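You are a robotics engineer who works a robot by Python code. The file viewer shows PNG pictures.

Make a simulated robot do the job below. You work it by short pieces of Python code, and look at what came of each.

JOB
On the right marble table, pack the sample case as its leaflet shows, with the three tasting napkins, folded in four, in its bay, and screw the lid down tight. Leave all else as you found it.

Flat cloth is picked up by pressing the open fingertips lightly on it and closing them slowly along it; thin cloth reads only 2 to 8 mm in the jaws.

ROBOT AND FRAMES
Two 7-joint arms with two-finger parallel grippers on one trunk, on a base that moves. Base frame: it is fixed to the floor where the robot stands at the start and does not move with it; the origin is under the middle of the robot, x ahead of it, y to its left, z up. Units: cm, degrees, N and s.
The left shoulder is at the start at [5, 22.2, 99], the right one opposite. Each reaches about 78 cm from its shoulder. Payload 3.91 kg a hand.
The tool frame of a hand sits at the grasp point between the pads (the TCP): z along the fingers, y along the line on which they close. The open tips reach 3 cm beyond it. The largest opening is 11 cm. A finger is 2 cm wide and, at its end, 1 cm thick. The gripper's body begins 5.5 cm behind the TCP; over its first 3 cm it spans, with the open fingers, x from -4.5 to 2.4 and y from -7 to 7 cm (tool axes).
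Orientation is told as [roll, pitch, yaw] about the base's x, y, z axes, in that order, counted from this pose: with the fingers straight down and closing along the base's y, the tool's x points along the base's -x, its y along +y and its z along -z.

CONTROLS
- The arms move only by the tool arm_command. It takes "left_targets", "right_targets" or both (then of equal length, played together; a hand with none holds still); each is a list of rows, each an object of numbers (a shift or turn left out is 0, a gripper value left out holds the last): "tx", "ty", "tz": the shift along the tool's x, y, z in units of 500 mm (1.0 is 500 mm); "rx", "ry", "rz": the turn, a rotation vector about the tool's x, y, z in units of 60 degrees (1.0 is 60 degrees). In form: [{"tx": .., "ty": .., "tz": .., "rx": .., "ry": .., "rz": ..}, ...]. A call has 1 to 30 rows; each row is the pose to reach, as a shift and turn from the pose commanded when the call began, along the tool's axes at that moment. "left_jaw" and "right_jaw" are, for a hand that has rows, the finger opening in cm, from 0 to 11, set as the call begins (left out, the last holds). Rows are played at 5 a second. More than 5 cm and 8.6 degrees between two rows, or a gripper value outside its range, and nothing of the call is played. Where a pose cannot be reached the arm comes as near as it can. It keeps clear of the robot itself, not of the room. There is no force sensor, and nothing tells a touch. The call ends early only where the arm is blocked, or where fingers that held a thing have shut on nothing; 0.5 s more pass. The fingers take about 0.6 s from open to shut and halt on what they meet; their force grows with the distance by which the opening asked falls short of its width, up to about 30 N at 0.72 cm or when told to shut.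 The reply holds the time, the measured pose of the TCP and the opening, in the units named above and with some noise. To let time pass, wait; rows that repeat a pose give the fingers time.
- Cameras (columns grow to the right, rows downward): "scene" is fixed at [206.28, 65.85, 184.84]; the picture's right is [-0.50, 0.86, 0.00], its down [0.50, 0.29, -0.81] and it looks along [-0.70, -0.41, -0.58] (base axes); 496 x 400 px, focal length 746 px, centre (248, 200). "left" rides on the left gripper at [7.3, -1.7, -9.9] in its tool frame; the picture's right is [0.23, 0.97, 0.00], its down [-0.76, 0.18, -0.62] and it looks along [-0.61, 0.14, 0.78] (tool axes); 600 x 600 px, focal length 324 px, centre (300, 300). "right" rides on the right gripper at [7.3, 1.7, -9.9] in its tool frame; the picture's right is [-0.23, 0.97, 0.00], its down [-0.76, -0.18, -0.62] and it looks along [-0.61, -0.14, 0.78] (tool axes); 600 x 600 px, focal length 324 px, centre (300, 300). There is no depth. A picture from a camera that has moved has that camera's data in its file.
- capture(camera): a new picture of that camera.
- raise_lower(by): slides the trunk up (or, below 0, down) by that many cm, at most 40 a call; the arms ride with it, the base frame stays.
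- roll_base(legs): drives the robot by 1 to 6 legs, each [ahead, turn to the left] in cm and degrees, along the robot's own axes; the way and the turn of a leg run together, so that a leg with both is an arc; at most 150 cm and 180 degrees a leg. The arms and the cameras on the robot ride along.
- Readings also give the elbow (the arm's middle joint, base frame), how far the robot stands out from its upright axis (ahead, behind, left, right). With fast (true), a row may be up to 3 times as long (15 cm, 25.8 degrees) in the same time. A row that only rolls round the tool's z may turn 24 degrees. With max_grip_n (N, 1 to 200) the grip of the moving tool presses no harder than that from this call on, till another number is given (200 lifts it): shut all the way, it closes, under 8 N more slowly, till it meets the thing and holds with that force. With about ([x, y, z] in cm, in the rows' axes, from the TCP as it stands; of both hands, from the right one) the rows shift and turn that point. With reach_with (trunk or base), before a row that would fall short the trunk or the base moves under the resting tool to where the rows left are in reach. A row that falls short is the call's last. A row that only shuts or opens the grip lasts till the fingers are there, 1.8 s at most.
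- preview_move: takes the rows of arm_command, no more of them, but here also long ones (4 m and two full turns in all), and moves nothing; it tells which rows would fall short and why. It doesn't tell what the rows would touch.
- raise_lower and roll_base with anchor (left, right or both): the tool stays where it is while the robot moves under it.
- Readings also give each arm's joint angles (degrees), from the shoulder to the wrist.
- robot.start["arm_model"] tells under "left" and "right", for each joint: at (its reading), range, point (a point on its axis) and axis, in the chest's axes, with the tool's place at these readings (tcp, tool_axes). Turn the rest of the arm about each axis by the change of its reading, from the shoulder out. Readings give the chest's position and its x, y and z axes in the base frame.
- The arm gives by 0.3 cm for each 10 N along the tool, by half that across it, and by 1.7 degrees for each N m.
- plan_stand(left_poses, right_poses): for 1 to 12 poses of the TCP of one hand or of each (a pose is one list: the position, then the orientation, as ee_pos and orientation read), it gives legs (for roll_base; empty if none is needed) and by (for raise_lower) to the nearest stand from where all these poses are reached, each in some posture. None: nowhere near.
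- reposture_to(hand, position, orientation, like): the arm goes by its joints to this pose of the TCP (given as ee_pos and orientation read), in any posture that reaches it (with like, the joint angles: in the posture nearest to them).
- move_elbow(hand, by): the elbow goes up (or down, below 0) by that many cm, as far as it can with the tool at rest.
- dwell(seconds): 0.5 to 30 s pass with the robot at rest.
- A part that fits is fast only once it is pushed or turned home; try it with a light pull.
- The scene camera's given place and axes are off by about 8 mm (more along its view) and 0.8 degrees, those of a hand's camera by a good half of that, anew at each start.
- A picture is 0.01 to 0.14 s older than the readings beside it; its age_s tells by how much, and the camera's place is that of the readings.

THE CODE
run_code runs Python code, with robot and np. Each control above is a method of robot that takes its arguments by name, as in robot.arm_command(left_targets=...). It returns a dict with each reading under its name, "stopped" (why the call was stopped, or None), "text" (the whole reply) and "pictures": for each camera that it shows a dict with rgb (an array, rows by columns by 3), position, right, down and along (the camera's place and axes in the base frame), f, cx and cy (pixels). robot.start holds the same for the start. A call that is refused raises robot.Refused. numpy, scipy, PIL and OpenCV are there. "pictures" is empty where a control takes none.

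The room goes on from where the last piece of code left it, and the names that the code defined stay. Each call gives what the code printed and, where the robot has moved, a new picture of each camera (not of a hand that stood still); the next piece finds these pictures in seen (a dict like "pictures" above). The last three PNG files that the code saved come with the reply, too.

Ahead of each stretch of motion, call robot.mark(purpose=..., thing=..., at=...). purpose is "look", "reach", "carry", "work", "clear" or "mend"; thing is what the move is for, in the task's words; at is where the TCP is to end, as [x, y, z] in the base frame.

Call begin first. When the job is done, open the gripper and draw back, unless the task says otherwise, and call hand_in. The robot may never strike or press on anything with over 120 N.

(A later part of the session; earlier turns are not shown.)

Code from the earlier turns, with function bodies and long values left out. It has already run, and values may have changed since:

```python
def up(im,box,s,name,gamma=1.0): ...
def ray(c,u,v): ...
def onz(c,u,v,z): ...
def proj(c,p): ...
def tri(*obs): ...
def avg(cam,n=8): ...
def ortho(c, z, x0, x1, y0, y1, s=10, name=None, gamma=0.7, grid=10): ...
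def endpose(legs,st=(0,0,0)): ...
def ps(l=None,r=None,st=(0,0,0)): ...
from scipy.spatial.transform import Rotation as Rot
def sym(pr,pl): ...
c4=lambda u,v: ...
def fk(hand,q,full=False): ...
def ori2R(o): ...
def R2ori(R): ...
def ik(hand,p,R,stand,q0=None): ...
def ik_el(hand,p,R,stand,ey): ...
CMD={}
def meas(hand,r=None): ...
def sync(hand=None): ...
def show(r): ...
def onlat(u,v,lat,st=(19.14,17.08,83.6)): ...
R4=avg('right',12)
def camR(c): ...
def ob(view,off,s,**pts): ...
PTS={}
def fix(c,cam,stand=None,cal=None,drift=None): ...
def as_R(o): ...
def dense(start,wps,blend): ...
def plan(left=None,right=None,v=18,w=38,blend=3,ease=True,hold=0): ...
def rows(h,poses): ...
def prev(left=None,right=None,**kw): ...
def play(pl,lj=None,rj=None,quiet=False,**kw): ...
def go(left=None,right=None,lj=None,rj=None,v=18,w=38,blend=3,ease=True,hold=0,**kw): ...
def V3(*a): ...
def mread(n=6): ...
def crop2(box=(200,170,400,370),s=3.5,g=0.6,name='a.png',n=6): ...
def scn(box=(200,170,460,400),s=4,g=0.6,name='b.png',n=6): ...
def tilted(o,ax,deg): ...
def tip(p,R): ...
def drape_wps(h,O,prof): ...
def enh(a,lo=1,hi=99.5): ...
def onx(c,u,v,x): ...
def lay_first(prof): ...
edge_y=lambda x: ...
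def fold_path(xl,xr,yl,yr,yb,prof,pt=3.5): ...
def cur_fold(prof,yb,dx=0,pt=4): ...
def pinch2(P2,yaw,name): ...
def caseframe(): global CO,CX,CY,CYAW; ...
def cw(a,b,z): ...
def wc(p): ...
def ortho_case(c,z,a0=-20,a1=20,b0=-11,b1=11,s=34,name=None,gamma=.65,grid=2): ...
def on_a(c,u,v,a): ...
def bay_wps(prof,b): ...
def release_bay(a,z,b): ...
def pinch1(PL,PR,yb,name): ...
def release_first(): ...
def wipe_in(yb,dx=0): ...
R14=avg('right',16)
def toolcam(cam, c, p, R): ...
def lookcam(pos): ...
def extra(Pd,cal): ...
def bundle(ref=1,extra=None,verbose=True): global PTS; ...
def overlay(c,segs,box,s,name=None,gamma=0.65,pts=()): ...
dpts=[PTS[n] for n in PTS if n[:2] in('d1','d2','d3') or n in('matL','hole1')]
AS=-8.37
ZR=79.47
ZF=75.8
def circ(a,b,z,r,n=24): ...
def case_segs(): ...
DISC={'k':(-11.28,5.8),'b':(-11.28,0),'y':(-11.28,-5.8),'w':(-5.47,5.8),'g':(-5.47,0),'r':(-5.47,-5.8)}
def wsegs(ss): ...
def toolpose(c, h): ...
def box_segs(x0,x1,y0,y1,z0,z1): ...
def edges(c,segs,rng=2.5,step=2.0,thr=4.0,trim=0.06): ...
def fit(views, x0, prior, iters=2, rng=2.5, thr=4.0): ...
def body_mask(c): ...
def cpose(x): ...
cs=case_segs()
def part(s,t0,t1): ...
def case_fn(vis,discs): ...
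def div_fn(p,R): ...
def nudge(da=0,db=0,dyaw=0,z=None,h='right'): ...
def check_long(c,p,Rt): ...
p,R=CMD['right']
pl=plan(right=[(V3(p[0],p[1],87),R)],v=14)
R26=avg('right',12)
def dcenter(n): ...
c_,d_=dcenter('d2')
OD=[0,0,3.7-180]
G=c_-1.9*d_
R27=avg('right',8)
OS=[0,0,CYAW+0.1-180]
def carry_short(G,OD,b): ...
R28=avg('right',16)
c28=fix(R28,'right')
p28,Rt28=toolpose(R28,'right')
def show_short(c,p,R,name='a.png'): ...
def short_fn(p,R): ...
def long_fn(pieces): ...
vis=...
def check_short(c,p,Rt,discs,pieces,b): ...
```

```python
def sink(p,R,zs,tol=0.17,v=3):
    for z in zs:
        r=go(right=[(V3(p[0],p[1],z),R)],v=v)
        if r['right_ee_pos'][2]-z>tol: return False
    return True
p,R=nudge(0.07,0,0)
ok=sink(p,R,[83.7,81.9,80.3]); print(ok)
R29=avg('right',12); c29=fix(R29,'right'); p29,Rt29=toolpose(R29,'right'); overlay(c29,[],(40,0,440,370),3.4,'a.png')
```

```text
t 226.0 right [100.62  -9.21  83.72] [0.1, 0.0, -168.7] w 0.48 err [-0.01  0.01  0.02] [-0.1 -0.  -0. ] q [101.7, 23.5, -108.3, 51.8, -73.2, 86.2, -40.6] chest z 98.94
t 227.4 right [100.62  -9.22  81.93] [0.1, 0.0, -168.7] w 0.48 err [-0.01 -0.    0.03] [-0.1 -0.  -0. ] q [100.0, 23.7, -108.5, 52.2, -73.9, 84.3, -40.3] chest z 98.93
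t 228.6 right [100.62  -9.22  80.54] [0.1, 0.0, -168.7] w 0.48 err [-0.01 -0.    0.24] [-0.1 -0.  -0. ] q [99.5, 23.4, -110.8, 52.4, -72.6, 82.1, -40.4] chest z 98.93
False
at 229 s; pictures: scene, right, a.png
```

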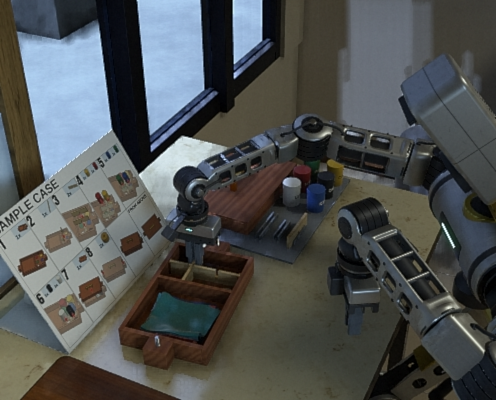

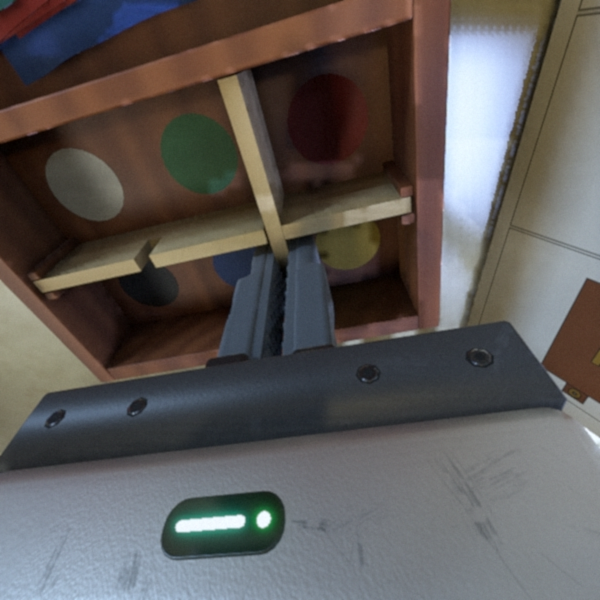

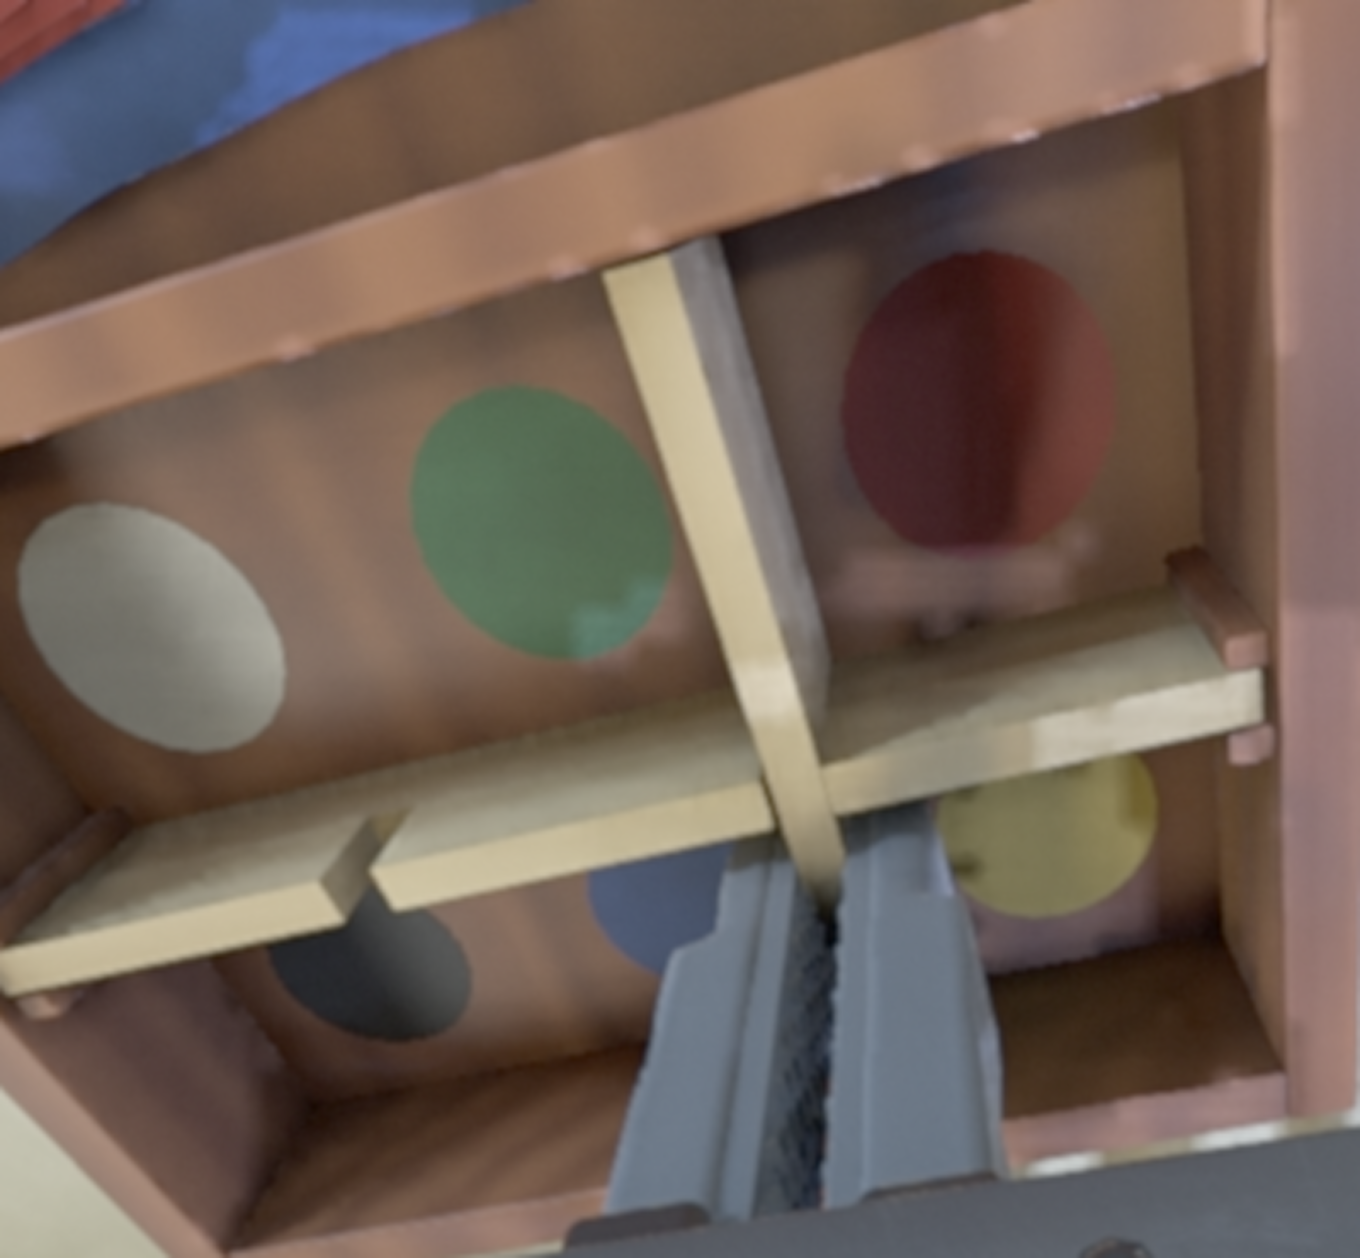

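```python
def let_go_up(jaw,z0,z1,thing,more=(),v=18):
    p,R=CMD['right']
    robot.mark(purpose='clear',thing=thing,at=[float(p[0]),float(p[1]),z1])
    pl=plan(right=[(V3(p[0],p[1],z1),R)]+list(more),v=v,blend=2.5); pl['right']=[(V3(p[0],p[1],z0),R)]*2+[(V3(q[0],q[1],max(q[2],z0) if i<2 else q[2]),Q) for i,(q,Q) in enumerate(pl['right'])]
    return play(pl,rj=jaw)
r=let_go_up(1.7,80.55,86.5,'short divider')
c_,d_=dcenter('d1'); OD=[0,0,3.6-180]; G=c_-1.9*d_; G[2]=80.6
robot.mark(purpose='reach',thing='second short divider',at=[float(x) for x in G])
r=go(right=[(cw(AS-6,-1,88),OS),(G+[0,0,6.5],OD),(G,OD)],v=18,blend=2.5)
r=go(right=[(G,OD)],rj=0,max_grip_n=30)
r=carry_short(G,OD,2.9)
R30=avg('right',16); c30=fix(R30,'right'); p30,Rt30=toolpose(R30,'right'); show_short(c30,p30,Rt30)
vis=[part(cs['part1'],0.0,.22),part(cs['part1'],0.42,.6),part(cs['part1'],0.75,.9),part(cs['part2'],0,.9),cs['in_far'],part(cs['out_far'],0,.38),part(cs['in_near'],0,.9),part(cs['out_near'],0,.38),part(cs['in_end1'],0,.12),part(cs['in_end1'],.55,1),part(cs['out_end1'],0,.12),part(cs['out_end1'],.55,1)]
check_short(c30,p30,Rt30,'wg',['n','m'],2.9)
```

```text
t 229.9 right [100.67  -9.2   86.53] [0.1, 0.1, -168.7] w 1.7 err [0.04 0.02 0.03] [-0.1 -0.1 -0. ] q [104.7, 22.7, -108.8, 50.4, -71.4, 88.7, -41.3] chest z 98.92
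t 232.7 right [75.86  4.65 80.53] [0.1, 0.2, -176.5] w 1.7 err [ 0.02  0.01 -0.07] [-0.1 -0.2 -0.1] q [115.7, 81.7, -116.1, 123.9, -87.5, 87.3, -17.5] chest z 98.89
t 233.3 right [75.87  4.65 80.6 ] [0.1, 0.2, -176.5] w 0.48 err [0.03 0.01 0.  ] [-0.1 -0.2 -0.1] q [115.7, 81.7, -116.0, 123.9, -87.4, 87.4, -17.5] chest z 98.89
t 236.3 right [99.48 -3.57 84.95] [-0.1, 0.0, -168.9] w 0.48 err [ 0.05 -0.03 -0.05] [ 0.1  0.  -0.2] q [107.0, 30.7, -109.3, 73.1, -72.8, 84.7, -27.4] chest z 98.92
n 987 median |e| px 0.28 x [0.038 0.009 0.063 0.119 0.146 0.004]
n 193 median |e| px 0.13 x [0.065 0.052 0.064 0.156 0.054]
n 255 median |e| px 0.07 x [ 0.017 -0.044  0.002  0.051 -0.726  0.01  -0.077]
held: near end [-2.94  2.83 80.01] middle [-8.37  2.84 80.08] far end [-13.8    2.86  80.15]
notch [-8.31  2.95 79.26] partition [-2.85  2.92 79.53] end wall [-13.83   2.9   79.53]
at 236 s; pictures: scene, right, a.png
```

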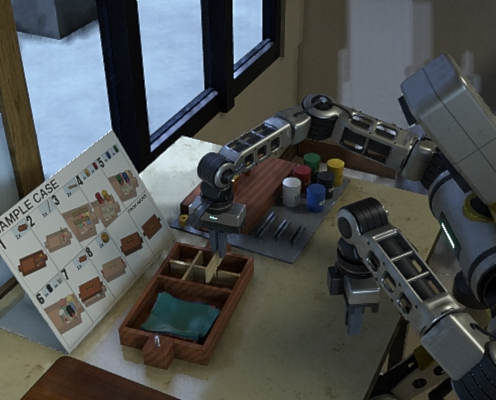

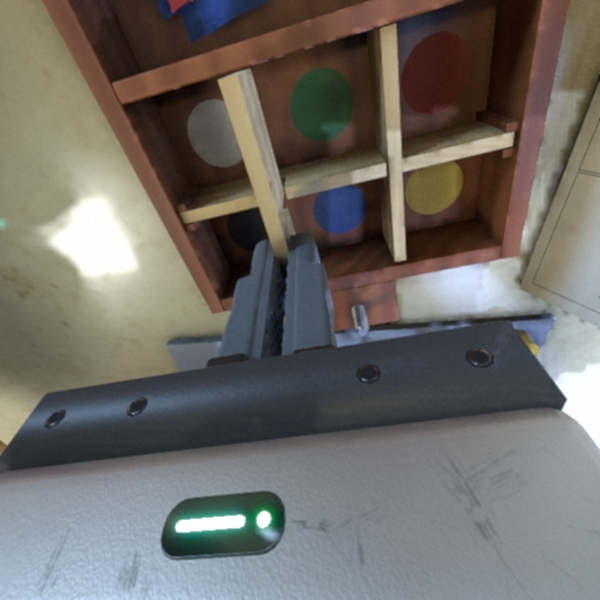

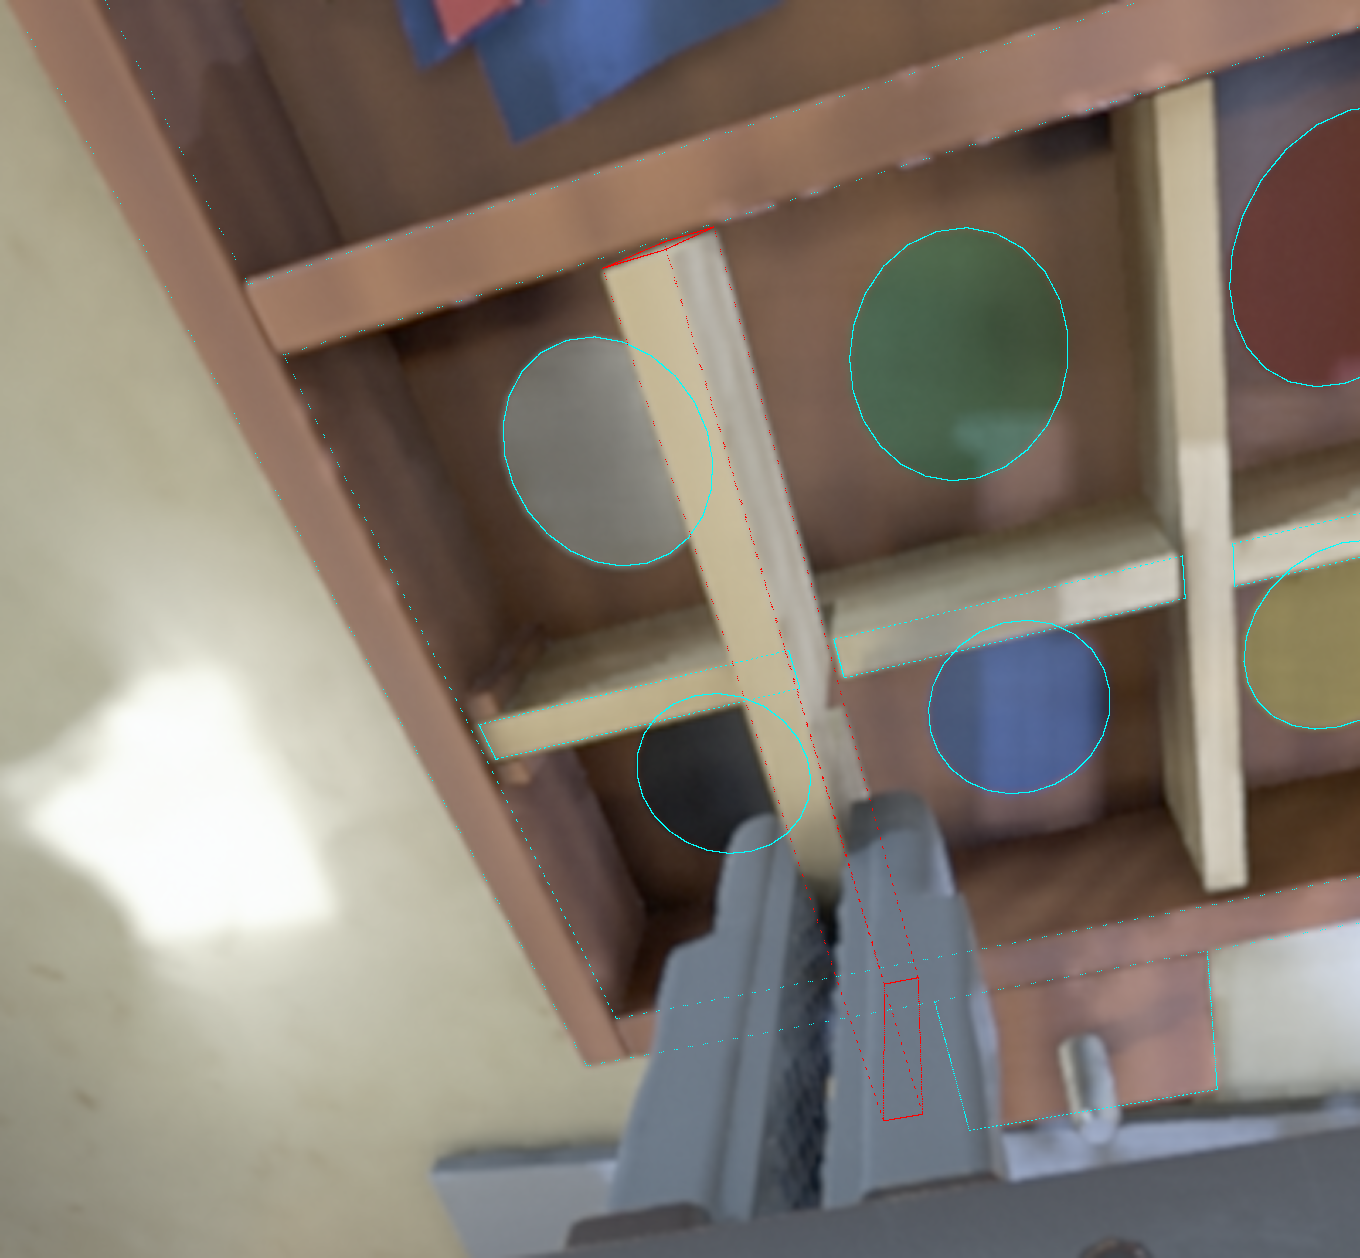

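```python
p,R=nudge(0.05,0.07,0.1)
ok=sink(p,R,[83.7,81.9,80.35]); print(ok)
R31=avg('right',12); c31=fix(R31,'right'); overlay(c31,[],(40,0,560,370),2.6,'a.png')
```

```text
t 237.6 right [99.52 -3.48 83.69] [-0.2, -0.1, -168.9] w 0.48 err [ 0.05 -0.02 -0.01] [ 0.2  0.1 -0.3] q [105.8, 30.8, -109.6, 73.7, -73.6, 83.4, -26.9] chest z 98.92
t 238.9 right [99.54 -3.5  81.9 ] [-0.1, 0.0, -168.9] w 0.48 err [ 0.07 -0.04  0.  ] [ 0.1  0.  -0.3] q [105.0, 30.6, -111.8, 74.0, -73.5, 80.5, -26.9] chest z 98.97
t 240.0 right [99.53 -3.49 80.59] [-0.1, 0.1, -168.9] w 0.48 err [ 0.06 -0.03  0.24] [ 0.1 -0.1 -0.3] q [103.6, 30.6, -112.1, 74.1, -74.2, 79.0, -26.7] chest z 98.98
False
at 240 s; pictures: scene, right, a.png
```

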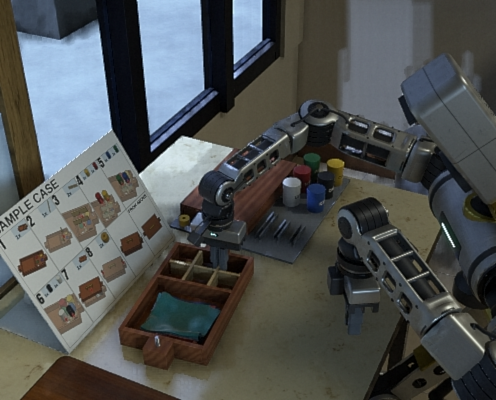

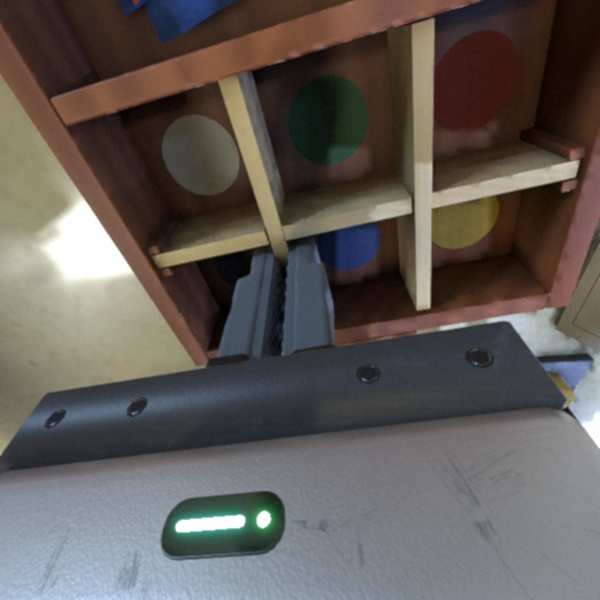

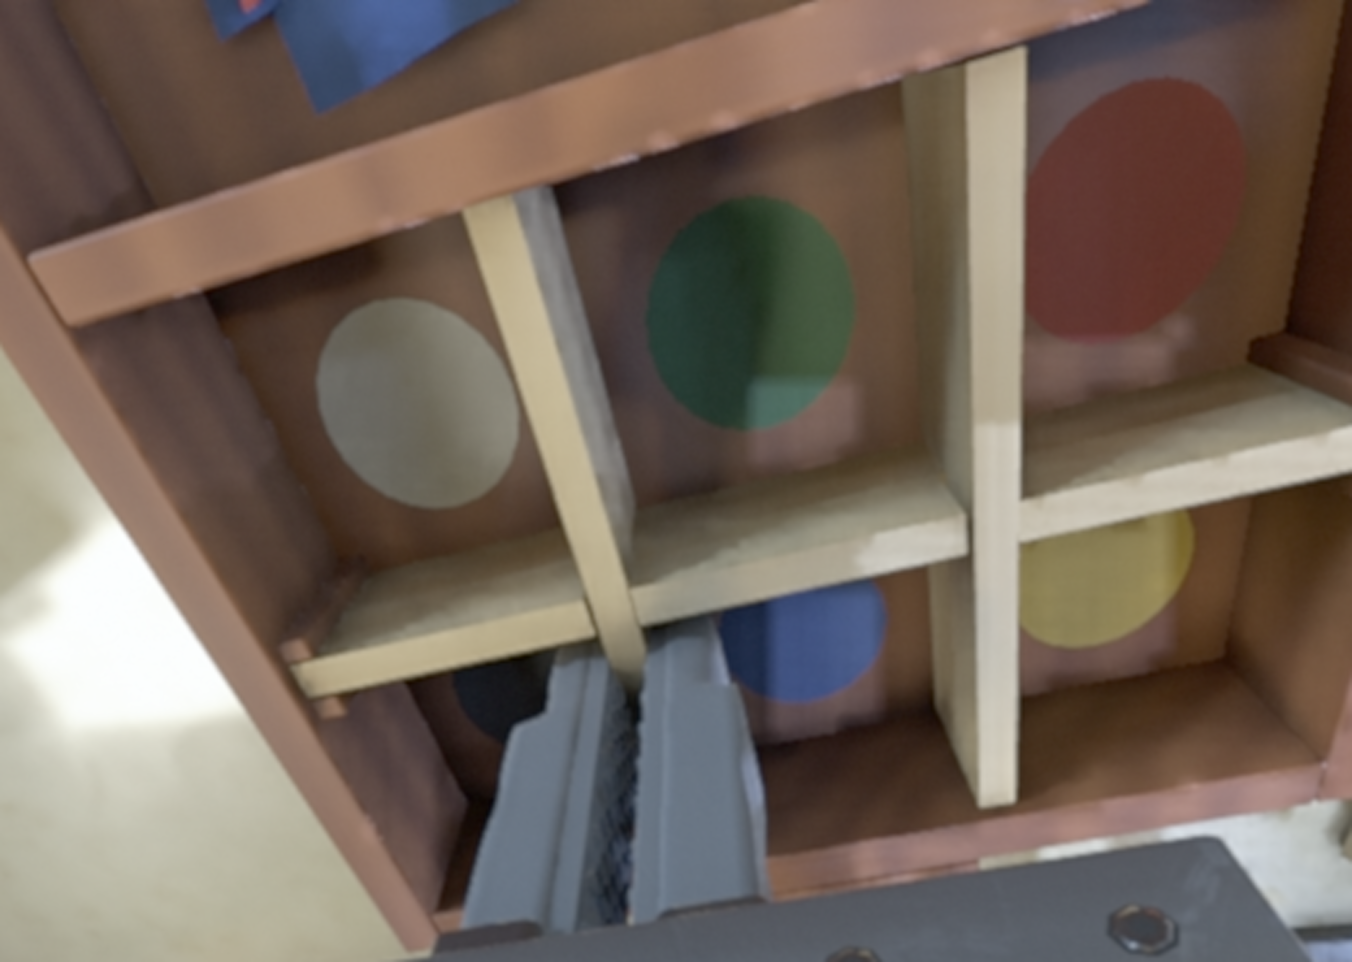

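```python
def wcirc(x,y,z,r,n=32,t0=0,t1=360):
    ts=np.radians(np.linspace(t0,t1,n+1)); P_=[V3(x+r*np.cos(t),y+r*np.sin(t),z) for t in ts]; return list(zip(P_[:-1],P_[1:]))
c14=fix(R14,'right'); c4f=fix(R4,'right'); TIN={}
for k in 'yrbgkw':
    q=PTS['t'+k]; x=fit([(c14,lambda x:wcirc(q[0]+x[0],q[1]+x[1],81.8,2.17+x[2]))],np.zeros(3),np.array([.3,.3,.1])); TIN[k]=V3(q[0]+x[0],q[1]+x[1],81.8); print(k,TIN[k],2.17+x[2])
CELL={k:cw(a+0.04,b,0) for k,(a,b) in DISC.items()}
for k in CELL: CELL[k]=cw(-8.34+(2.89 if k in 'rgw' else -2.89),{'y':-5.76,'r':-5.76,'b':0,'g':0,'k':5.76,'w':5.76}[k],0)
OP=[0,-12,3.6-225]; OQ=[0,-12,CYAW-225]
print(ori2R(OQ)[:,2])
def tin_wps(k):
    zt=80.15; t=V3(TIN[k][0],TIN[k][1],zt+0.6); c=V3(CELL[k][0],CELL[k][1],zt+0.6)
    # grip point 0.6 up from the tips, on the tin's axis
    g=lambda p,O:(p-2.4*as_R(O)[:,2],as_R(O))
    return g,t,c
for k in 'yr':
    g,t,c=tin_wps(k); p,R=CMD['right']
    prev(right=[(p+[0,0,8],R),g(t+[0,0,7],OP),g(t,OP),g(t+[0,0,8],OP),g(c+[0,0,8],OQ),g(c,OQ)])
```

```text
n 71 median |e| px 0.2 x [-0.037 -0.127  0.003]
y [52.03273951  2.83096991 81.8       ] 2.1732271933066674
n 42 median |e| px 0.18 x [-0.15  -0.311  0.035]
r [59.04137712 -3.38750756 81.8       ] 2.205217064960237
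n 87 median |e| px 0.22 x [-0.014 -0.09   0.046]
b [65.27115702  3.62630356 81.8       ] 2.2161007599818543
n 52 median |e| px 0.17 x [-0.025 -0.134  0.031]
g [52.44811781 -3.81920778 81.8       ] 2.201440993875042
n 75 median |e| px 0.33 x [-0.097 -0.142  0.02 ]
k [58.64748011  3.2103986  81.8       ] 2.190234416058094
n 63 median |e| px 0.1 x [-0.007 -0.044  0.052]
w [65.68020843 -2.98703044 81.8       ] 2.2219960458176975
[-0.17284563  0.11554938 -0.9781476 ]
36 rows: right hand would fall short: row 11, 12, 13, 14, 15, 16, 17, 18, 27, 28, 29, 30 (row 11: joint 6 at its end (1 is at the shoulder); short by 2.8 cm and 3.0 degrees; no clear posture reaches the last pose from here; it does with the base 10.0 cm ahead and 0.0 to the left; it does with the tool turned by [-17.0, -25.0, 0.0] degrees about the base axes; with reach_with the robot looks for a place from which the rows are in reach)
33 rows: right hand would fall short: row 26, 27, 28, 29, 30 (row 26: the arm is stretched; short by 4.6 cm and 1.0 degrees; no clear posture reaches the last pose from here; it does with the base 10.0 cm ahead and 0.0 to the left; it does with the tool turned by [-17.0, -25.0, 0.0] degrees about the base axes; with reach_with the robot looks for a place from which the rows are in reach)
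at 240 s; pictures: scene
```

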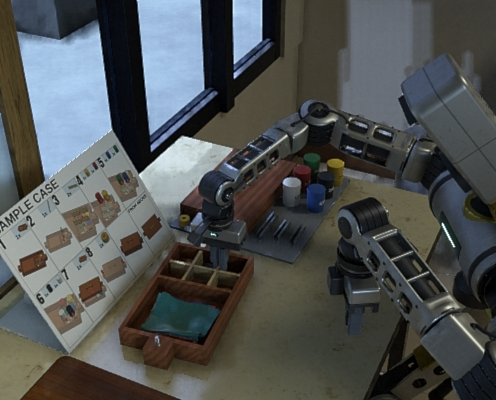

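```python
OP=[0,12,3.6-225]; OQ=[0,12,CYAW-225]
print(ori2R(OQ)[:,2])
for k in 'yr':
    g,t,c=tin_wps(k); p,R=CMD['right']
    prev(right=[(p+[0,0,8],R),g(t+[0,0,7],OP),g(t,OP),g(t+[0,0,8],OP),g(c+[0,0,8],OQ),g(c,OQ)])
```

```text
[ 0.17284563 -0.11554938 -0.9781476 ]
36 rows: every row is in reach
34 rows: every row is in reach
at 240 s; pictures: scene
```

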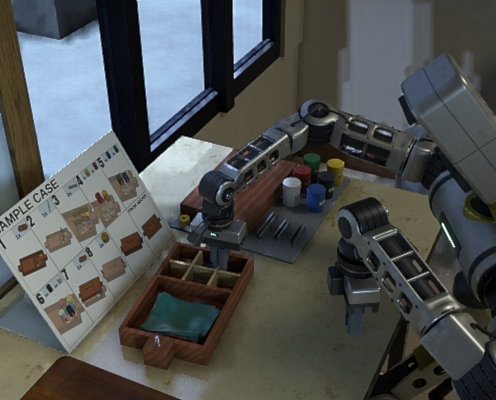

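```python
r=let_go_up(1.7,80.6,86.5,'short divider')
g,t,c=tin_wps('y')
robot.mark(purpose='reach',thing='yellow tin',at=[float(x) for x in g(t,OP)[0]])
r=go(right=[(V3(88,-1,90),[0,4,-185]),g(t+[0,0,7],OP),g(t+[0,0,2.3],OP)],rj=5.7,v=22,blend=3)
R32=avg('right',8); c32=fix(R32,'right')
overlay(c32,sum([wcirc(q[0],q[1],81.8,2.2) for q in TIN.values()],[]),(60,0,540,380),2.7,'a.png')
```

```text
t 241.3 right [99.49 -3.5  86.49] [-0.1, 0.1, -168.3] w 1.7 err [ 0.02 -0.04 -0.01] [ 0.1 -0.1  0.3] q [108.8, 30.5, -109.3, 72.8, -71.7, 85.9, -28.1] chest z 98.97
t 244.5 right [51.7   3.16 85.34] [-0.1, 12.0, 138.8] w 5.68 err [ 0.04 -0.   -0.06] [ 0.1 -0.1  0.2] q [104.6, 123.1, -86.9, 112.2, -86.4, 96.3, -24.4] chest z 99.05
at 244 s; pictures: scene, right, a.png
```

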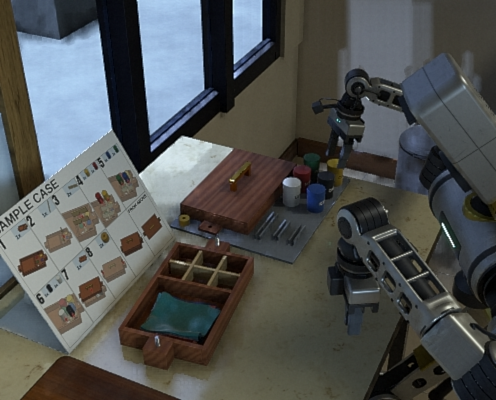

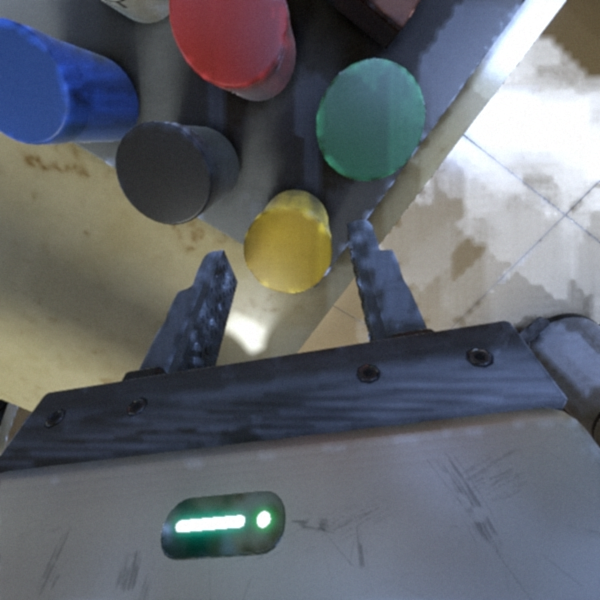

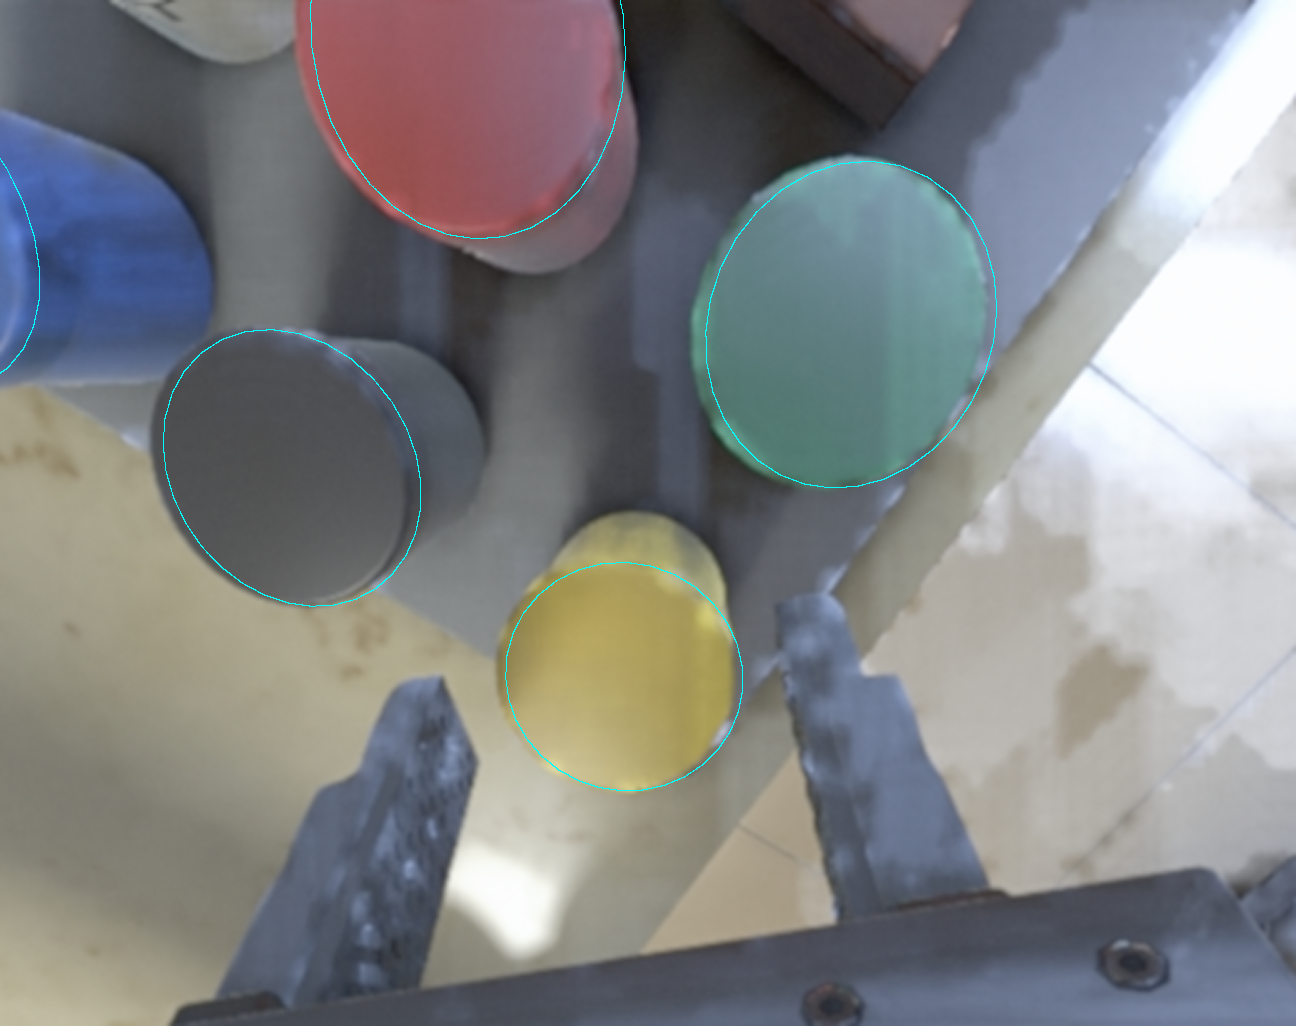

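```python
x=fit([(c32,lambda x:sum([wcirc(TIN[k][0]+x[0],TIN[k][1]+x[1],81.8+x[2],2.2) for k in 'ykgr'],[]))],np.zeros(3),np.array([.3,.3,.2]),rng=5,iters=3)
for k in TIN: TIN[k]=TIN[k]+[x[0],x[1],0]
NAME=dict(y='yellow',r='red',b='blue',g='green',k='black',w='white')
def grab_carry(k,h=4.6):
    g,t,c=tin_wps(k)
    r=go(right=[g(t,OP)],rj=0,max_grip_n=12)
    if not 4.0<r['right_grip_width']<4.7: raise RuntimeError('grip')
    robot.mark(purpose='carry',thing=NAME[k]+' tin into its cell',at=[float(x) for x in g(c,OQ)[0]])
    m=(t+c)/2
    return go(right=[g(t+[0,0,8.2],OP),g(c+[0,0,8.2],OQ),g(c+[0,0,h],OQ)],v=22,blend=1.3)
g,t,c=tin_wps('y')
r=go(right=[g(t,OP)],v=8)
r=grab_carry('y')
R33=avg('right',8); c33=fix(R33,'right'); p33,Rt33=toolpose(R33,'right')
ax=p33+2.4*Rt33[:,2]; print(wc(ax),wc(CELL['y']))
overlay(c33,wsegs(list(cs.values()))+[s+((255,0,0),) for s in wcirc(ax[0],ax[1],ax[2]+1.05,2.2)+wcirc(ax[0],ax[1],ax[2]-5.1,2.2)],(60,0,540,380),2.7,'a.png')
```

```text
n 464 median |e| px 0.33 x [0.163 0.1   0.091]
t 245.4 right [51.82  3.26 83.03] [-0.2, 12.0, 138.8] w 5.68 err [-0.   -0.   -0.07] [ 0.1 -0.1  0.2] q [103.8, 124.4, -90.9, 113.2, -87.8, 91.8, -24.9] chest z 99.04
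t 246.3 right [51.81  3.27 83.11] [-0.2, 12.0, 138.8] w 4.32 err [-0.01  0.01  0.01] [ 0.1 -0.1  0.2] q [103.7, 124.3, -90.8, 113.2, -87.7, 91.9, -24.9] chest z 99.05
t 249.9 right [ 99.74 -11.95  87.68] [-0.1, 12.2, 146.3] w 4.32 err [-0.01 -0.   -0.02] [-0.  -0.2  0.1] q [92.3, 31.7, -78.3, 59.0, -96.1, 89.9, 5.2] chest z 98.96
[-11.27  -5.85  85.34] [-11.23  -5.76   0.  ]
at 250 s; pictures: scene, right, a.png
```

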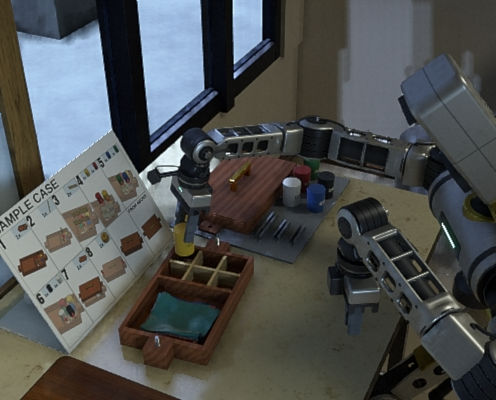

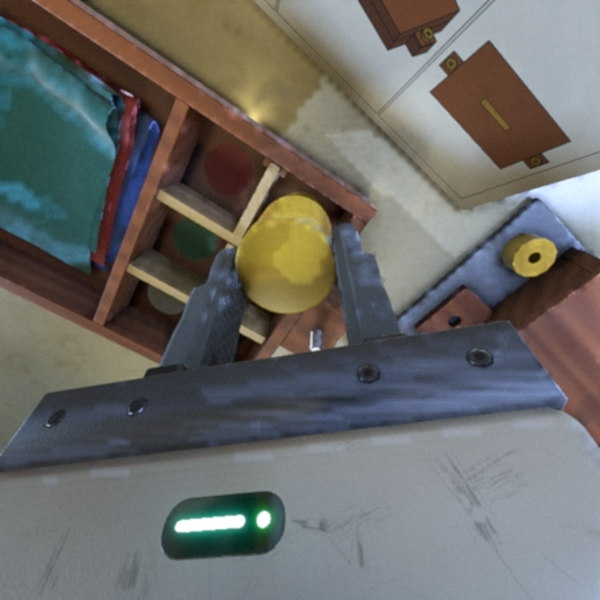

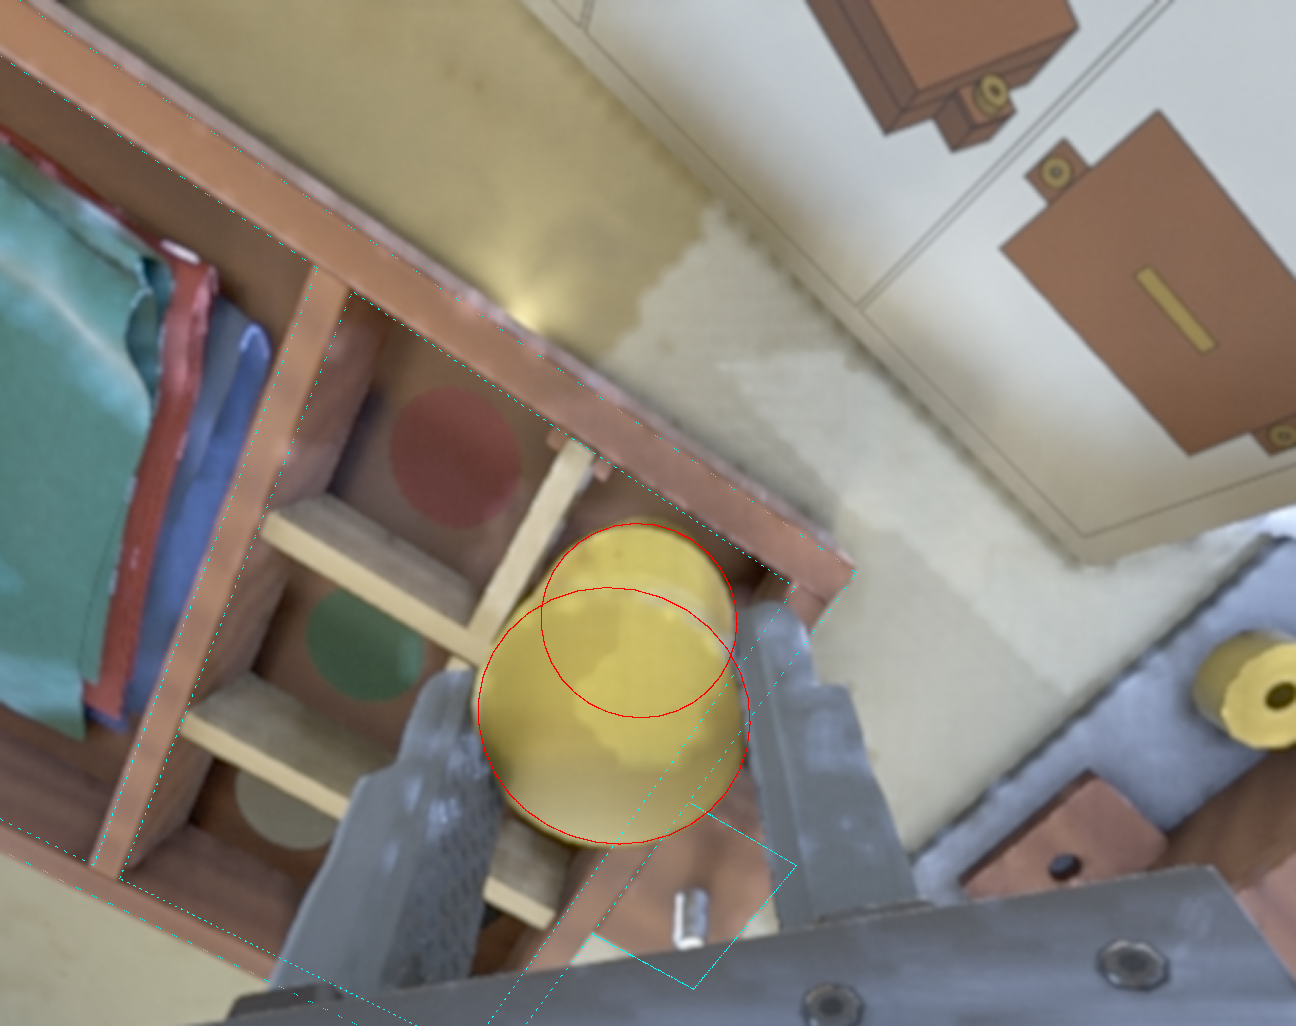

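```python
def set_down(k):
    g,t,c=tin_wps(k)
    r=go(right=[g(c+[0,0,-0.08],OQ)],v=7)
    e=r['right_ee_pos'][2]-CMD['right'][0][2]
    if e>0.4: raise RuntimeError('lag')
def next_tin(k0,k):
    g,t0,c0=tin_wps(k0); g,t,c=tin_wps(k)
    robot.mark(purpose='clear',thing=NAME[k0]+' tin',at=[float(x) for x in g(c0+[0,0,5],OQ)[0]])
    pl=plan(right=[g(c0+[0,0,3.5],OQ)],v=16,ease=False); pl['right']=[CMD['right']]+pl['right']
    play(pl,rj=5.4,quiet=True)
    robot.mark(purpose='reach',thing=NAME[k]+' tin',at=[float(x) for x in g(t,OP)[0]])
    return go(right=[g(c0+[-3,2,6],OQ),g(t+[0,0,6],OP),g(t,OP)],v=22,blend=2.0)
set_down('y')
next_tin('y','r'); R34=avg('right',6)
r=grab_carry('r',3.9)
R35=avg('right',8); c35=fix(R35,'right'); p35,Rt35=toolpose(R35,'right')
def show_tin(c,p,R,name):
    ax=p+2.4*R[:,2]; print(wc(ax))
    overlay(c,wsegs(list(cs.values()))+[s+((255,0,0),) for s in wcirc(ax[0],ax[1],ax[2]+1.05,2.2)+wcirc(ax[0],ax[1],ax[2]-5.1,2.2)],(60,0,540,380),2.2,name)
show_tin(c35,p35,Rt35,'a.png')
```

```text
t 251.3 right [ 99.73 -11.98  83.1 ] [-0.1, 12.1, 146.3] w 4.32 err [-0.02 -0.03  0.08] [ 0.  -0.1  0.1] q [87.6, 32.7, -79.2, 60.7, -97.5, 85.2, 5.8] chest z 98.96
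t 255.7 right [58.83 -2.89 83.08] [0.2, 12.1, 138.6] w 5.41 err [-0.    0.07 -0.02] [-0.2  0.1 -0. ] q [87.0, 108.0, -82.7, 107.9, -85.0, 82.2, -13.9] chest z 98.93
t 256.6 right [58.84 -2.92 83.07] [0.2, 12.1, 138.6] w 4.32 err [ 0.01  0.04 -0.03] [-0.2  0.1 -0. ] q [87.0, 107.9, -82.7, 107.9, -85.0, 82.1, -13.9] chest z 98.93
t 260.3 right [105.46 -10.83  87.05] [-0.1, 12.0, 146.1] w 4.32 err [ 0.05 -0.01  0.05] [ 0.1 -0.1 -0.1] q [91.9, 20.3, -77.1, 47.6, -98.9, 89.3, 5.1] chest z 98.95
[-5.45 -5.86 84.72]
at 260 s; pictures: scene, right, a.png
```

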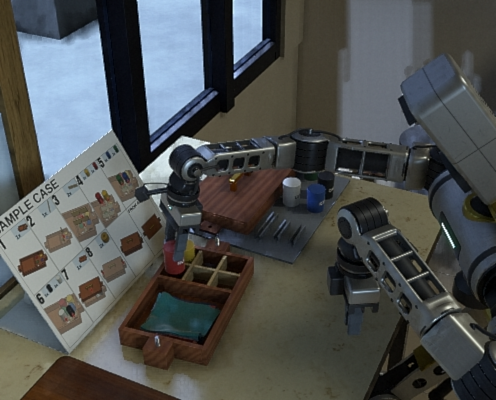

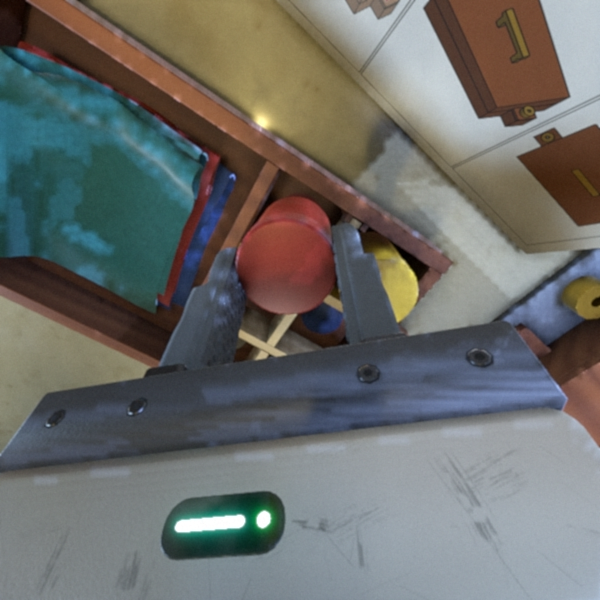

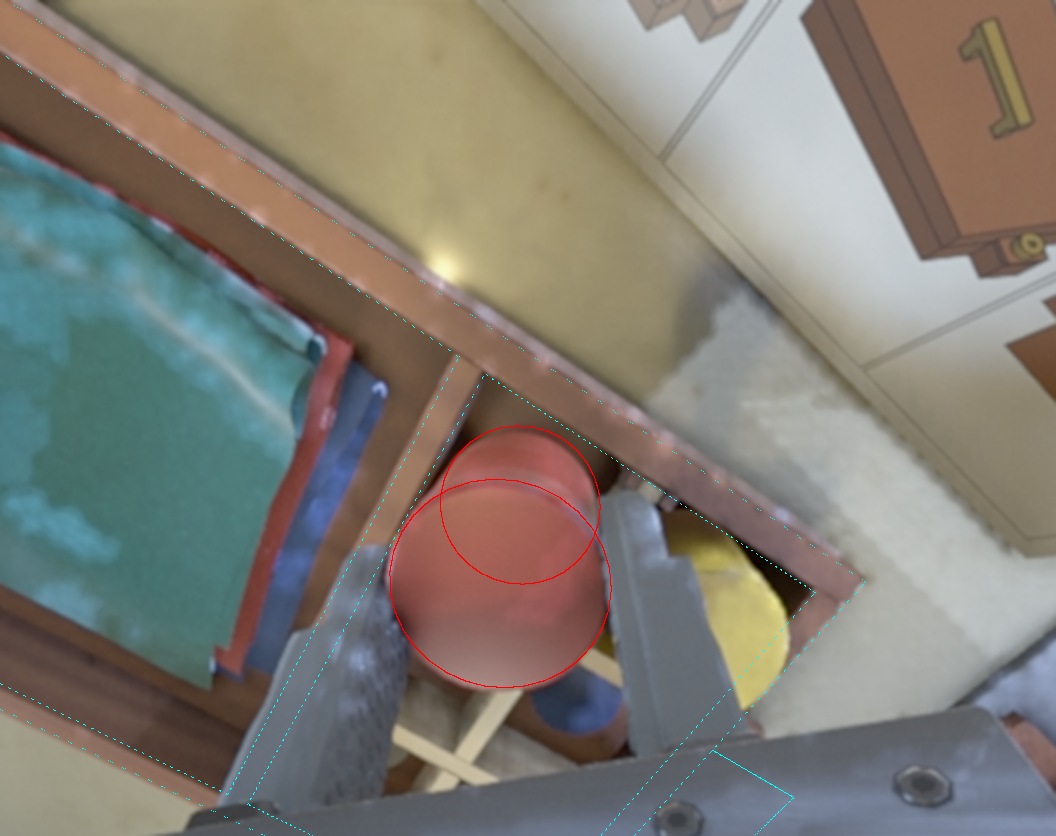

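```python
set_down('r')
def whole_tin(k0,k):
    next_tin(k0,k); g,t,c=tin_wps(k)
    r=go(right=[g(t,OP)],rj=0,max_grip_n=12)
    if not 4.0<r['right_grip_width']<4.7: raise RuntimeError('grip')
    robot.mark(purpose='carry',thing=NAME[k]+' tin into its cell',at=[float(x) for x in g(c,OQ)[0]])
    p1=plan(right=[g(t+[0,0,8.2],OP),g(c+[0,0,8.2],OQ),g(c+[0,0,4.6],OQ)],v=22,blend=1.3)['right'][:-1]
    p1+=[g(c+[0,0,h],OQ) for h in (4.3,3.2,2.0,0.9,0.2,-0.08)]
    r=play({'right':p1})
    if r['right_ee_pos'][2]-CMD['right'][0][2]>0.4: raise RuntimeError('lag')
    c_=avg('right',6); return c_
Rb=whole_tin('r','b'); show_tin(fix(Rb,'right'),*toolpose(Rb,'right'),'a.png')
Rg=whole_tin('b','g'); show_tin(fix(Rg,'right'),*toolpose(Rg,'right'),'b.png')
```

```text
t 261.5 right [105.44 -10.89  83.09] [-0.1, 11.9, 146.1] w 4.32 err [ 0.03 -0.07  0.07] [ 0.1  0.  -0.1] q [88.0, 21.3, -78.0, 49.2, -100.0, 85.4, 5.8] chest z 98.95
t 265.9 right [65.07  4.05 83.05] [-0.1, 12.0, 138.8] w 5.41 err [ 0.01 -0.01 -0.05] [ 0.1 -0.1  0.2] q [85.4, 110.8, -80.8, 127.8, -86.2, 80.9, 3.1] chest z 99.02
t 267.1 right [65.09  4.05 83.06] [-0.2, 12.0, 138.7] w 4.32 err [ 0.03 -0.01 -0.04] [ 0.1 -0.1  0.1] q [85.4, 110.8, -80.7, 127.9, -86.2, 80.9, 3.3] chest z 99.02
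t 271.1 right [98.61 -6.32 83.06] [0.0, 12.2, 146.3] w 4.32 err [-0.01 -0.02  0.04] [-0.1 -0.2  0.1] q [84.1, 39.6, -75.6, 80.9, -100.1, 88.2, 18.3] chest z 98.92
[-11.27  -0.11  80.72]
t 275.8 right [52.2  -3.39 83.04] [-0.1, 12.3, 138.5] w 5.41 err [-0.04 -0.   -0.06] [-0.1 -0.3 -0.1] q [83.4, 112.6, -81.4, 99.3, -81.4, 81.2, -27.3] chest z 99.06
t 276.8 right [52.21 -3.38 83.04] [-0.1, 12.3, 138.5] w 4.32 err [-0.03  0.01 -0.06] [-0.1 -0.3 -0.1] q [83.4, 112.6, -81.4, 99.3, -81.4, 81.2, -27.3] chest z 99.06
t 281.5 right [104.29  -5.21  83.05] [0.1, 12.0, 146.2] w 4.32 err [-0.   -0.04  0.03] [-0.1  0.1 -0.1] q [84.0, 28.9, -74.2, 72.0, -103.3, 89.3, 19.7] chest z 98.98
[-5.5  -0.11 80.71]
at 281 s; pictures: scene, right, a.png, b.png
```

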